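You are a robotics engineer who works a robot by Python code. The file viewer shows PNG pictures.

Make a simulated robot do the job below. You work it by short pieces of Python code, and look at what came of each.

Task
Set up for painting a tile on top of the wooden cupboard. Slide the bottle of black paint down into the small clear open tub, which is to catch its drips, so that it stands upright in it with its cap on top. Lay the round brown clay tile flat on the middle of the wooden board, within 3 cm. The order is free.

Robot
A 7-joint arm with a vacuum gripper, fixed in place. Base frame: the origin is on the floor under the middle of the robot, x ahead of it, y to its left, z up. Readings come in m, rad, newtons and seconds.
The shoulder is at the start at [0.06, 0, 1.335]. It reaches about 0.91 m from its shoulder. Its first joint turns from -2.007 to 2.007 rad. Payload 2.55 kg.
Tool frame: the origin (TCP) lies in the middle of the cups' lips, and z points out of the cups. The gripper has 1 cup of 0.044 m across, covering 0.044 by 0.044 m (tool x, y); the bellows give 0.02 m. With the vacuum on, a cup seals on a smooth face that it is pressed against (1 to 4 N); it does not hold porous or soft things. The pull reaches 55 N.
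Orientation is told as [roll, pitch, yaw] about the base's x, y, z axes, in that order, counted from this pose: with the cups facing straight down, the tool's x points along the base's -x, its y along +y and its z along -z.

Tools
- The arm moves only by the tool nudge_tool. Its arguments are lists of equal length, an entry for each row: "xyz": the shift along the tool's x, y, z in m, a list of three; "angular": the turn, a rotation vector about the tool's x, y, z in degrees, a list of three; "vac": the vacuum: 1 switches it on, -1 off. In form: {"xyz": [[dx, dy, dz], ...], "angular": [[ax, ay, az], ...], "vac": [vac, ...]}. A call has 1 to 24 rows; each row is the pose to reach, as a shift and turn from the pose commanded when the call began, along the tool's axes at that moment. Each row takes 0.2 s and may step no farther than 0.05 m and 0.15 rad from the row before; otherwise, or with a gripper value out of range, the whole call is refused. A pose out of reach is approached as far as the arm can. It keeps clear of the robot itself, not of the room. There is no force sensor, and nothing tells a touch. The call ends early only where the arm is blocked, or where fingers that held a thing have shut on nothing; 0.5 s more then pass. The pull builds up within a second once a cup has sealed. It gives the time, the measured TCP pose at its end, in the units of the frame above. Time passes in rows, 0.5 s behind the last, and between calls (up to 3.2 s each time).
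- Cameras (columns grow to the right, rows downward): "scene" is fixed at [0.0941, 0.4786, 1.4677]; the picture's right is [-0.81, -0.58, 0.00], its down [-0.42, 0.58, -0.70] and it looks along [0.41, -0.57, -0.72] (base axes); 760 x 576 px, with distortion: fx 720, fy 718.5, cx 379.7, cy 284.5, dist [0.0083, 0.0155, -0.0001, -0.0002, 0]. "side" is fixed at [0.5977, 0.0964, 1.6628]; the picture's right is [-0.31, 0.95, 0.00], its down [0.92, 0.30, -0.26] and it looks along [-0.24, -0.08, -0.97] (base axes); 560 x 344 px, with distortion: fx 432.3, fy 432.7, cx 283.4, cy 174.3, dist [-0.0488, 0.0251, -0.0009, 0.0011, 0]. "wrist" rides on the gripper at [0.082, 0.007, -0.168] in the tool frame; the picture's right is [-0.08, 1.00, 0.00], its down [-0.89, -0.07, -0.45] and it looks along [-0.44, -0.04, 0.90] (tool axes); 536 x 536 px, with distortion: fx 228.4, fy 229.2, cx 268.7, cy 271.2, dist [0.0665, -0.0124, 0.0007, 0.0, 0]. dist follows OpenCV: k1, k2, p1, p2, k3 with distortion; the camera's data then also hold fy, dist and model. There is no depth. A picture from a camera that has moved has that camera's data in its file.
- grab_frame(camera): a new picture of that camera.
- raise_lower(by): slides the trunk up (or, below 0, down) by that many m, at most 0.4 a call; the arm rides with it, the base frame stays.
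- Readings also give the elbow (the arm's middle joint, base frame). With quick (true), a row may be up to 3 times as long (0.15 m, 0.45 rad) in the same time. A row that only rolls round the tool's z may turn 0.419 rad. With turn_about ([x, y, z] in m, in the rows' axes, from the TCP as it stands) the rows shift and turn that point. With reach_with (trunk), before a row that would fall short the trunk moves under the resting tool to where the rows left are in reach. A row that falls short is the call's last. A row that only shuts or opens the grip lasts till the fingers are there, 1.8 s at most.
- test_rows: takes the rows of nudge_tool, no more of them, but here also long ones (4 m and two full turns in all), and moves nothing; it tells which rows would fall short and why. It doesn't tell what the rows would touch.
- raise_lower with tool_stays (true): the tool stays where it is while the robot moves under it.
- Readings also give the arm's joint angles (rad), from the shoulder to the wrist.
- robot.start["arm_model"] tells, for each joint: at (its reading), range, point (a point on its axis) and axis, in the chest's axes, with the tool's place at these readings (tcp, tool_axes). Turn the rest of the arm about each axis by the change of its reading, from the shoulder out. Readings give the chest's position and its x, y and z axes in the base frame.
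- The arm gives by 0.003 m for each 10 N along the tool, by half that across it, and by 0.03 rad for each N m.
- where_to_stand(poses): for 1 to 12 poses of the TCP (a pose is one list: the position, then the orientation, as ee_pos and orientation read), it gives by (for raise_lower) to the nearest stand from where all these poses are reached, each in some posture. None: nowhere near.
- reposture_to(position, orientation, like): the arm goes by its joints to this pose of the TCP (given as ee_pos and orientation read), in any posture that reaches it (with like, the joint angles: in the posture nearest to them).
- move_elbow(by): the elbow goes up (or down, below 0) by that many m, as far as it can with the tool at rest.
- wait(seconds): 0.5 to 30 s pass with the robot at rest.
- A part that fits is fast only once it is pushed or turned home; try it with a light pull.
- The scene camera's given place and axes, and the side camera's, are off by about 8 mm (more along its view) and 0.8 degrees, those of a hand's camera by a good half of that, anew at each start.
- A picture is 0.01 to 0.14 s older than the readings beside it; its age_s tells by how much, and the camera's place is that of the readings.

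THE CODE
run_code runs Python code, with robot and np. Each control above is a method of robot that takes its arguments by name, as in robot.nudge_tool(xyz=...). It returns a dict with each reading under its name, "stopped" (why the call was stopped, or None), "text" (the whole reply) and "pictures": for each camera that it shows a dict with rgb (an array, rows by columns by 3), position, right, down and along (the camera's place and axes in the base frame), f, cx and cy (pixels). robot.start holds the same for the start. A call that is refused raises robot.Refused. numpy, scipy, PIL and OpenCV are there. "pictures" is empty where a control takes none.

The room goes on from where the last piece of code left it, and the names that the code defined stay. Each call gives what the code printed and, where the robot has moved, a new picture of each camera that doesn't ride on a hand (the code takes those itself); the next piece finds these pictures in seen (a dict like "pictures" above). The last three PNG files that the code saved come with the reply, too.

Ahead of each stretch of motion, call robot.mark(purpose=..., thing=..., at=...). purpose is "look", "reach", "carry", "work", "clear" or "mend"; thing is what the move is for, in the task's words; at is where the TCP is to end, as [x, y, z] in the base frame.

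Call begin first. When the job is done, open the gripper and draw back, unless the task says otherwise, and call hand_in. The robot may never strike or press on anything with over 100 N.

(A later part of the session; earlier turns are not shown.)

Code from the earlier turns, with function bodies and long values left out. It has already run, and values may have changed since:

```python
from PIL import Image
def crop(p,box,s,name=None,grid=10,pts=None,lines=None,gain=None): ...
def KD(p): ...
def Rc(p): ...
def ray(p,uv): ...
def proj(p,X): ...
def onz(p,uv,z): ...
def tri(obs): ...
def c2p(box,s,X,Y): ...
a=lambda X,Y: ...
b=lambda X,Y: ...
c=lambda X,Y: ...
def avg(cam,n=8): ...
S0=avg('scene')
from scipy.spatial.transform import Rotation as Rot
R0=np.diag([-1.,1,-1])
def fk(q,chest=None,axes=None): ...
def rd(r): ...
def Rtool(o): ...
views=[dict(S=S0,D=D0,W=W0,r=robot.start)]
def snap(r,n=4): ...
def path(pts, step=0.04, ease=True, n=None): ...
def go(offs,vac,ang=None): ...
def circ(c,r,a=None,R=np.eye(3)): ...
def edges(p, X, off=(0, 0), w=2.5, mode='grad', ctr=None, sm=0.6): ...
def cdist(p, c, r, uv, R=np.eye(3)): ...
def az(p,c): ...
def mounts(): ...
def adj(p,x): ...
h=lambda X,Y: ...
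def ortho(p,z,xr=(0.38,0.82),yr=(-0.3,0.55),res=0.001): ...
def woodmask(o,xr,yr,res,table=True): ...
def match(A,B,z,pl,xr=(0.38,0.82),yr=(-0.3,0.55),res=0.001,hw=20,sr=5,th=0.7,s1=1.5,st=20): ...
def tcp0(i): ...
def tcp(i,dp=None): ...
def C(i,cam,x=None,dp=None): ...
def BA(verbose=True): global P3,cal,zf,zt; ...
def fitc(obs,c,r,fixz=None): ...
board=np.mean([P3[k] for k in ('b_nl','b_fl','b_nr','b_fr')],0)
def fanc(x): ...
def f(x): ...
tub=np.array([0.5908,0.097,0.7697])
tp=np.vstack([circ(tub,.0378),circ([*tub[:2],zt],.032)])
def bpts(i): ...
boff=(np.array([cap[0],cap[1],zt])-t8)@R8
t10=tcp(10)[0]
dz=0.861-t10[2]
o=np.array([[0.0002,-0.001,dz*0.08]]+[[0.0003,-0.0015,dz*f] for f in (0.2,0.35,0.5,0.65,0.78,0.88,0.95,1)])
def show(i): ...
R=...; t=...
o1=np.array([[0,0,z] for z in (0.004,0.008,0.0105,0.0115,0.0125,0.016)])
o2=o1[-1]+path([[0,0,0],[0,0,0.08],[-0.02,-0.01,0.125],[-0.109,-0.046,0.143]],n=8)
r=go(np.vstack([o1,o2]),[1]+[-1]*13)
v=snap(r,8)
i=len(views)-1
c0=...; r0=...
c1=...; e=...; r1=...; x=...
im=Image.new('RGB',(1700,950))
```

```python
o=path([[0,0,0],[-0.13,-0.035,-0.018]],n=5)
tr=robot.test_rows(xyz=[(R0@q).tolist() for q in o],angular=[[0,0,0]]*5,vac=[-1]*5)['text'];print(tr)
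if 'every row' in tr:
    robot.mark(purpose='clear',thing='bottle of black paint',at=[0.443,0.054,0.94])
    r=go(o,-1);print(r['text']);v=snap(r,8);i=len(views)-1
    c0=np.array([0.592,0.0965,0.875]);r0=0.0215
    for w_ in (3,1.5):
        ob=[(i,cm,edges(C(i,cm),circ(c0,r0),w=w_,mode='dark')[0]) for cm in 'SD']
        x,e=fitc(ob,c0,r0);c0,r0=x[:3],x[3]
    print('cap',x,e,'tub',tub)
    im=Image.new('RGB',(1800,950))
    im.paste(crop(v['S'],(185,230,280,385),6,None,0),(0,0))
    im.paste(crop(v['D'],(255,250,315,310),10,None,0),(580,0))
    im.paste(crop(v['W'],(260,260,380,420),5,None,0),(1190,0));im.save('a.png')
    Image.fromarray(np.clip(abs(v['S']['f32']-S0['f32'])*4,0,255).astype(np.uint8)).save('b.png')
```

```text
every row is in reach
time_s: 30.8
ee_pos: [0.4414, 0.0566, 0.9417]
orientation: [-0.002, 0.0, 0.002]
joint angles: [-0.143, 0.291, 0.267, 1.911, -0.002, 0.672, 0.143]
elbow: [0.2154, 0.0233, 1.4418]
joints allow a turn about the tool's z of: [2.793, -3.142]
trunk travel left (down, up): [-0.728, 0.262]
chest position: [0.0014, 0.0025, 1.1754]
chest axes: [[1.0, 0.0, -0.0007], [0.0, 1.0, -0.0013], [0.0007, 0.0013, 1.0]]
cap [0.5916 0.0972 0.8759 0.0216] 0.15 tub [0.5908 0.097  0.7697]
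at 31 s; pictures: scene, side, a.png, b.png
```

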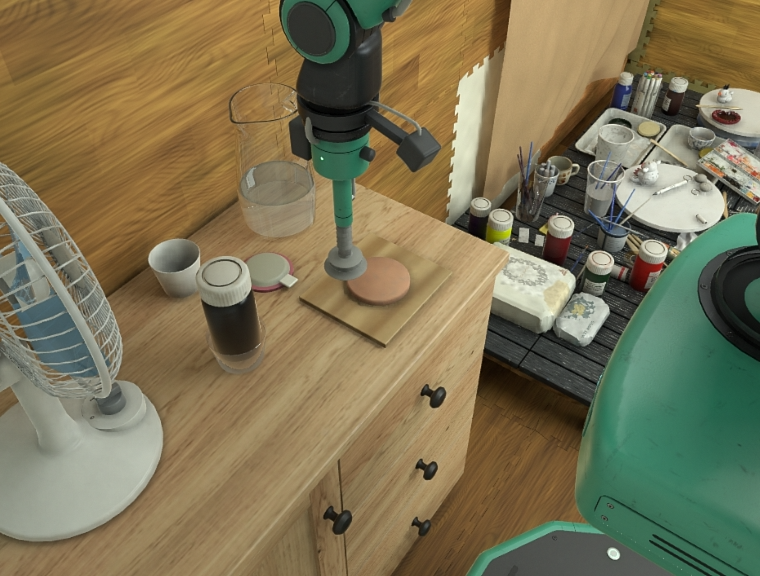

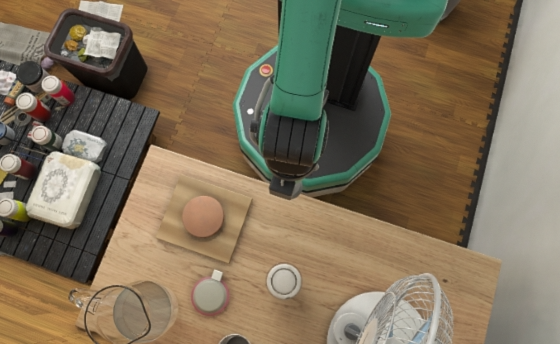

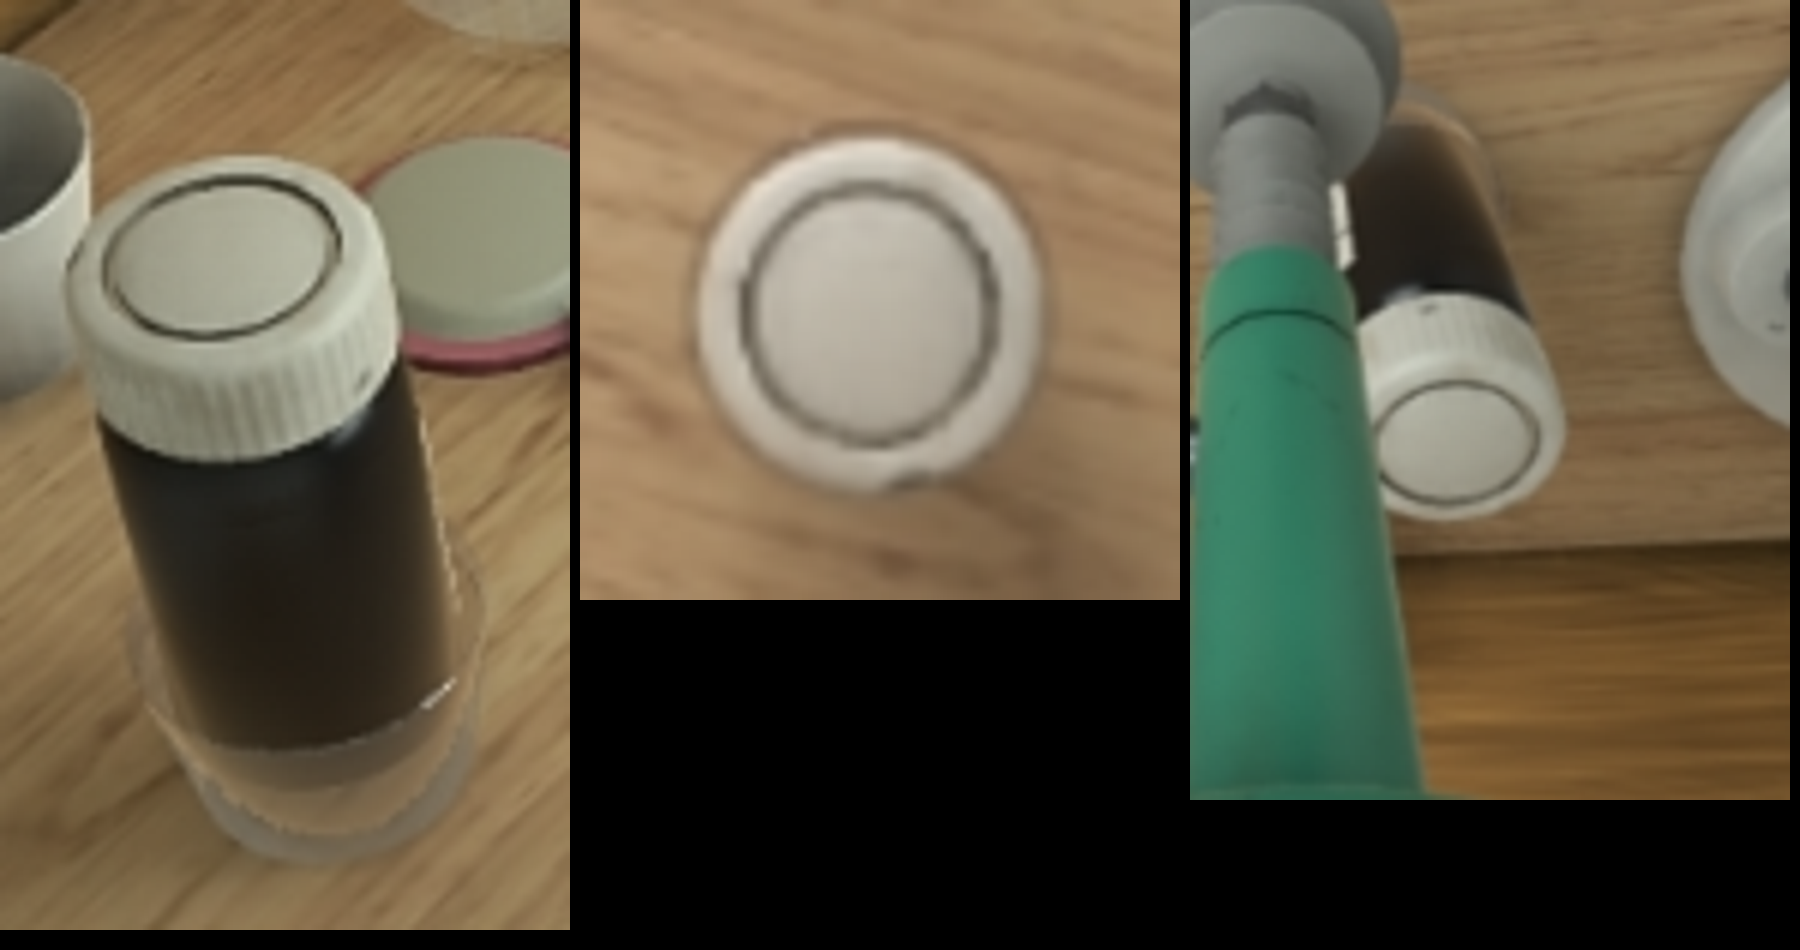

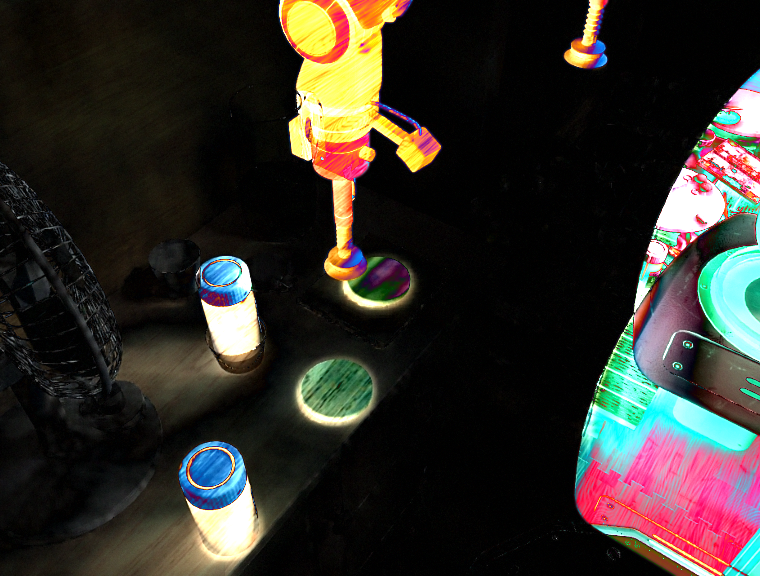

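Request:
hand_in()

```text
Handed in.
```

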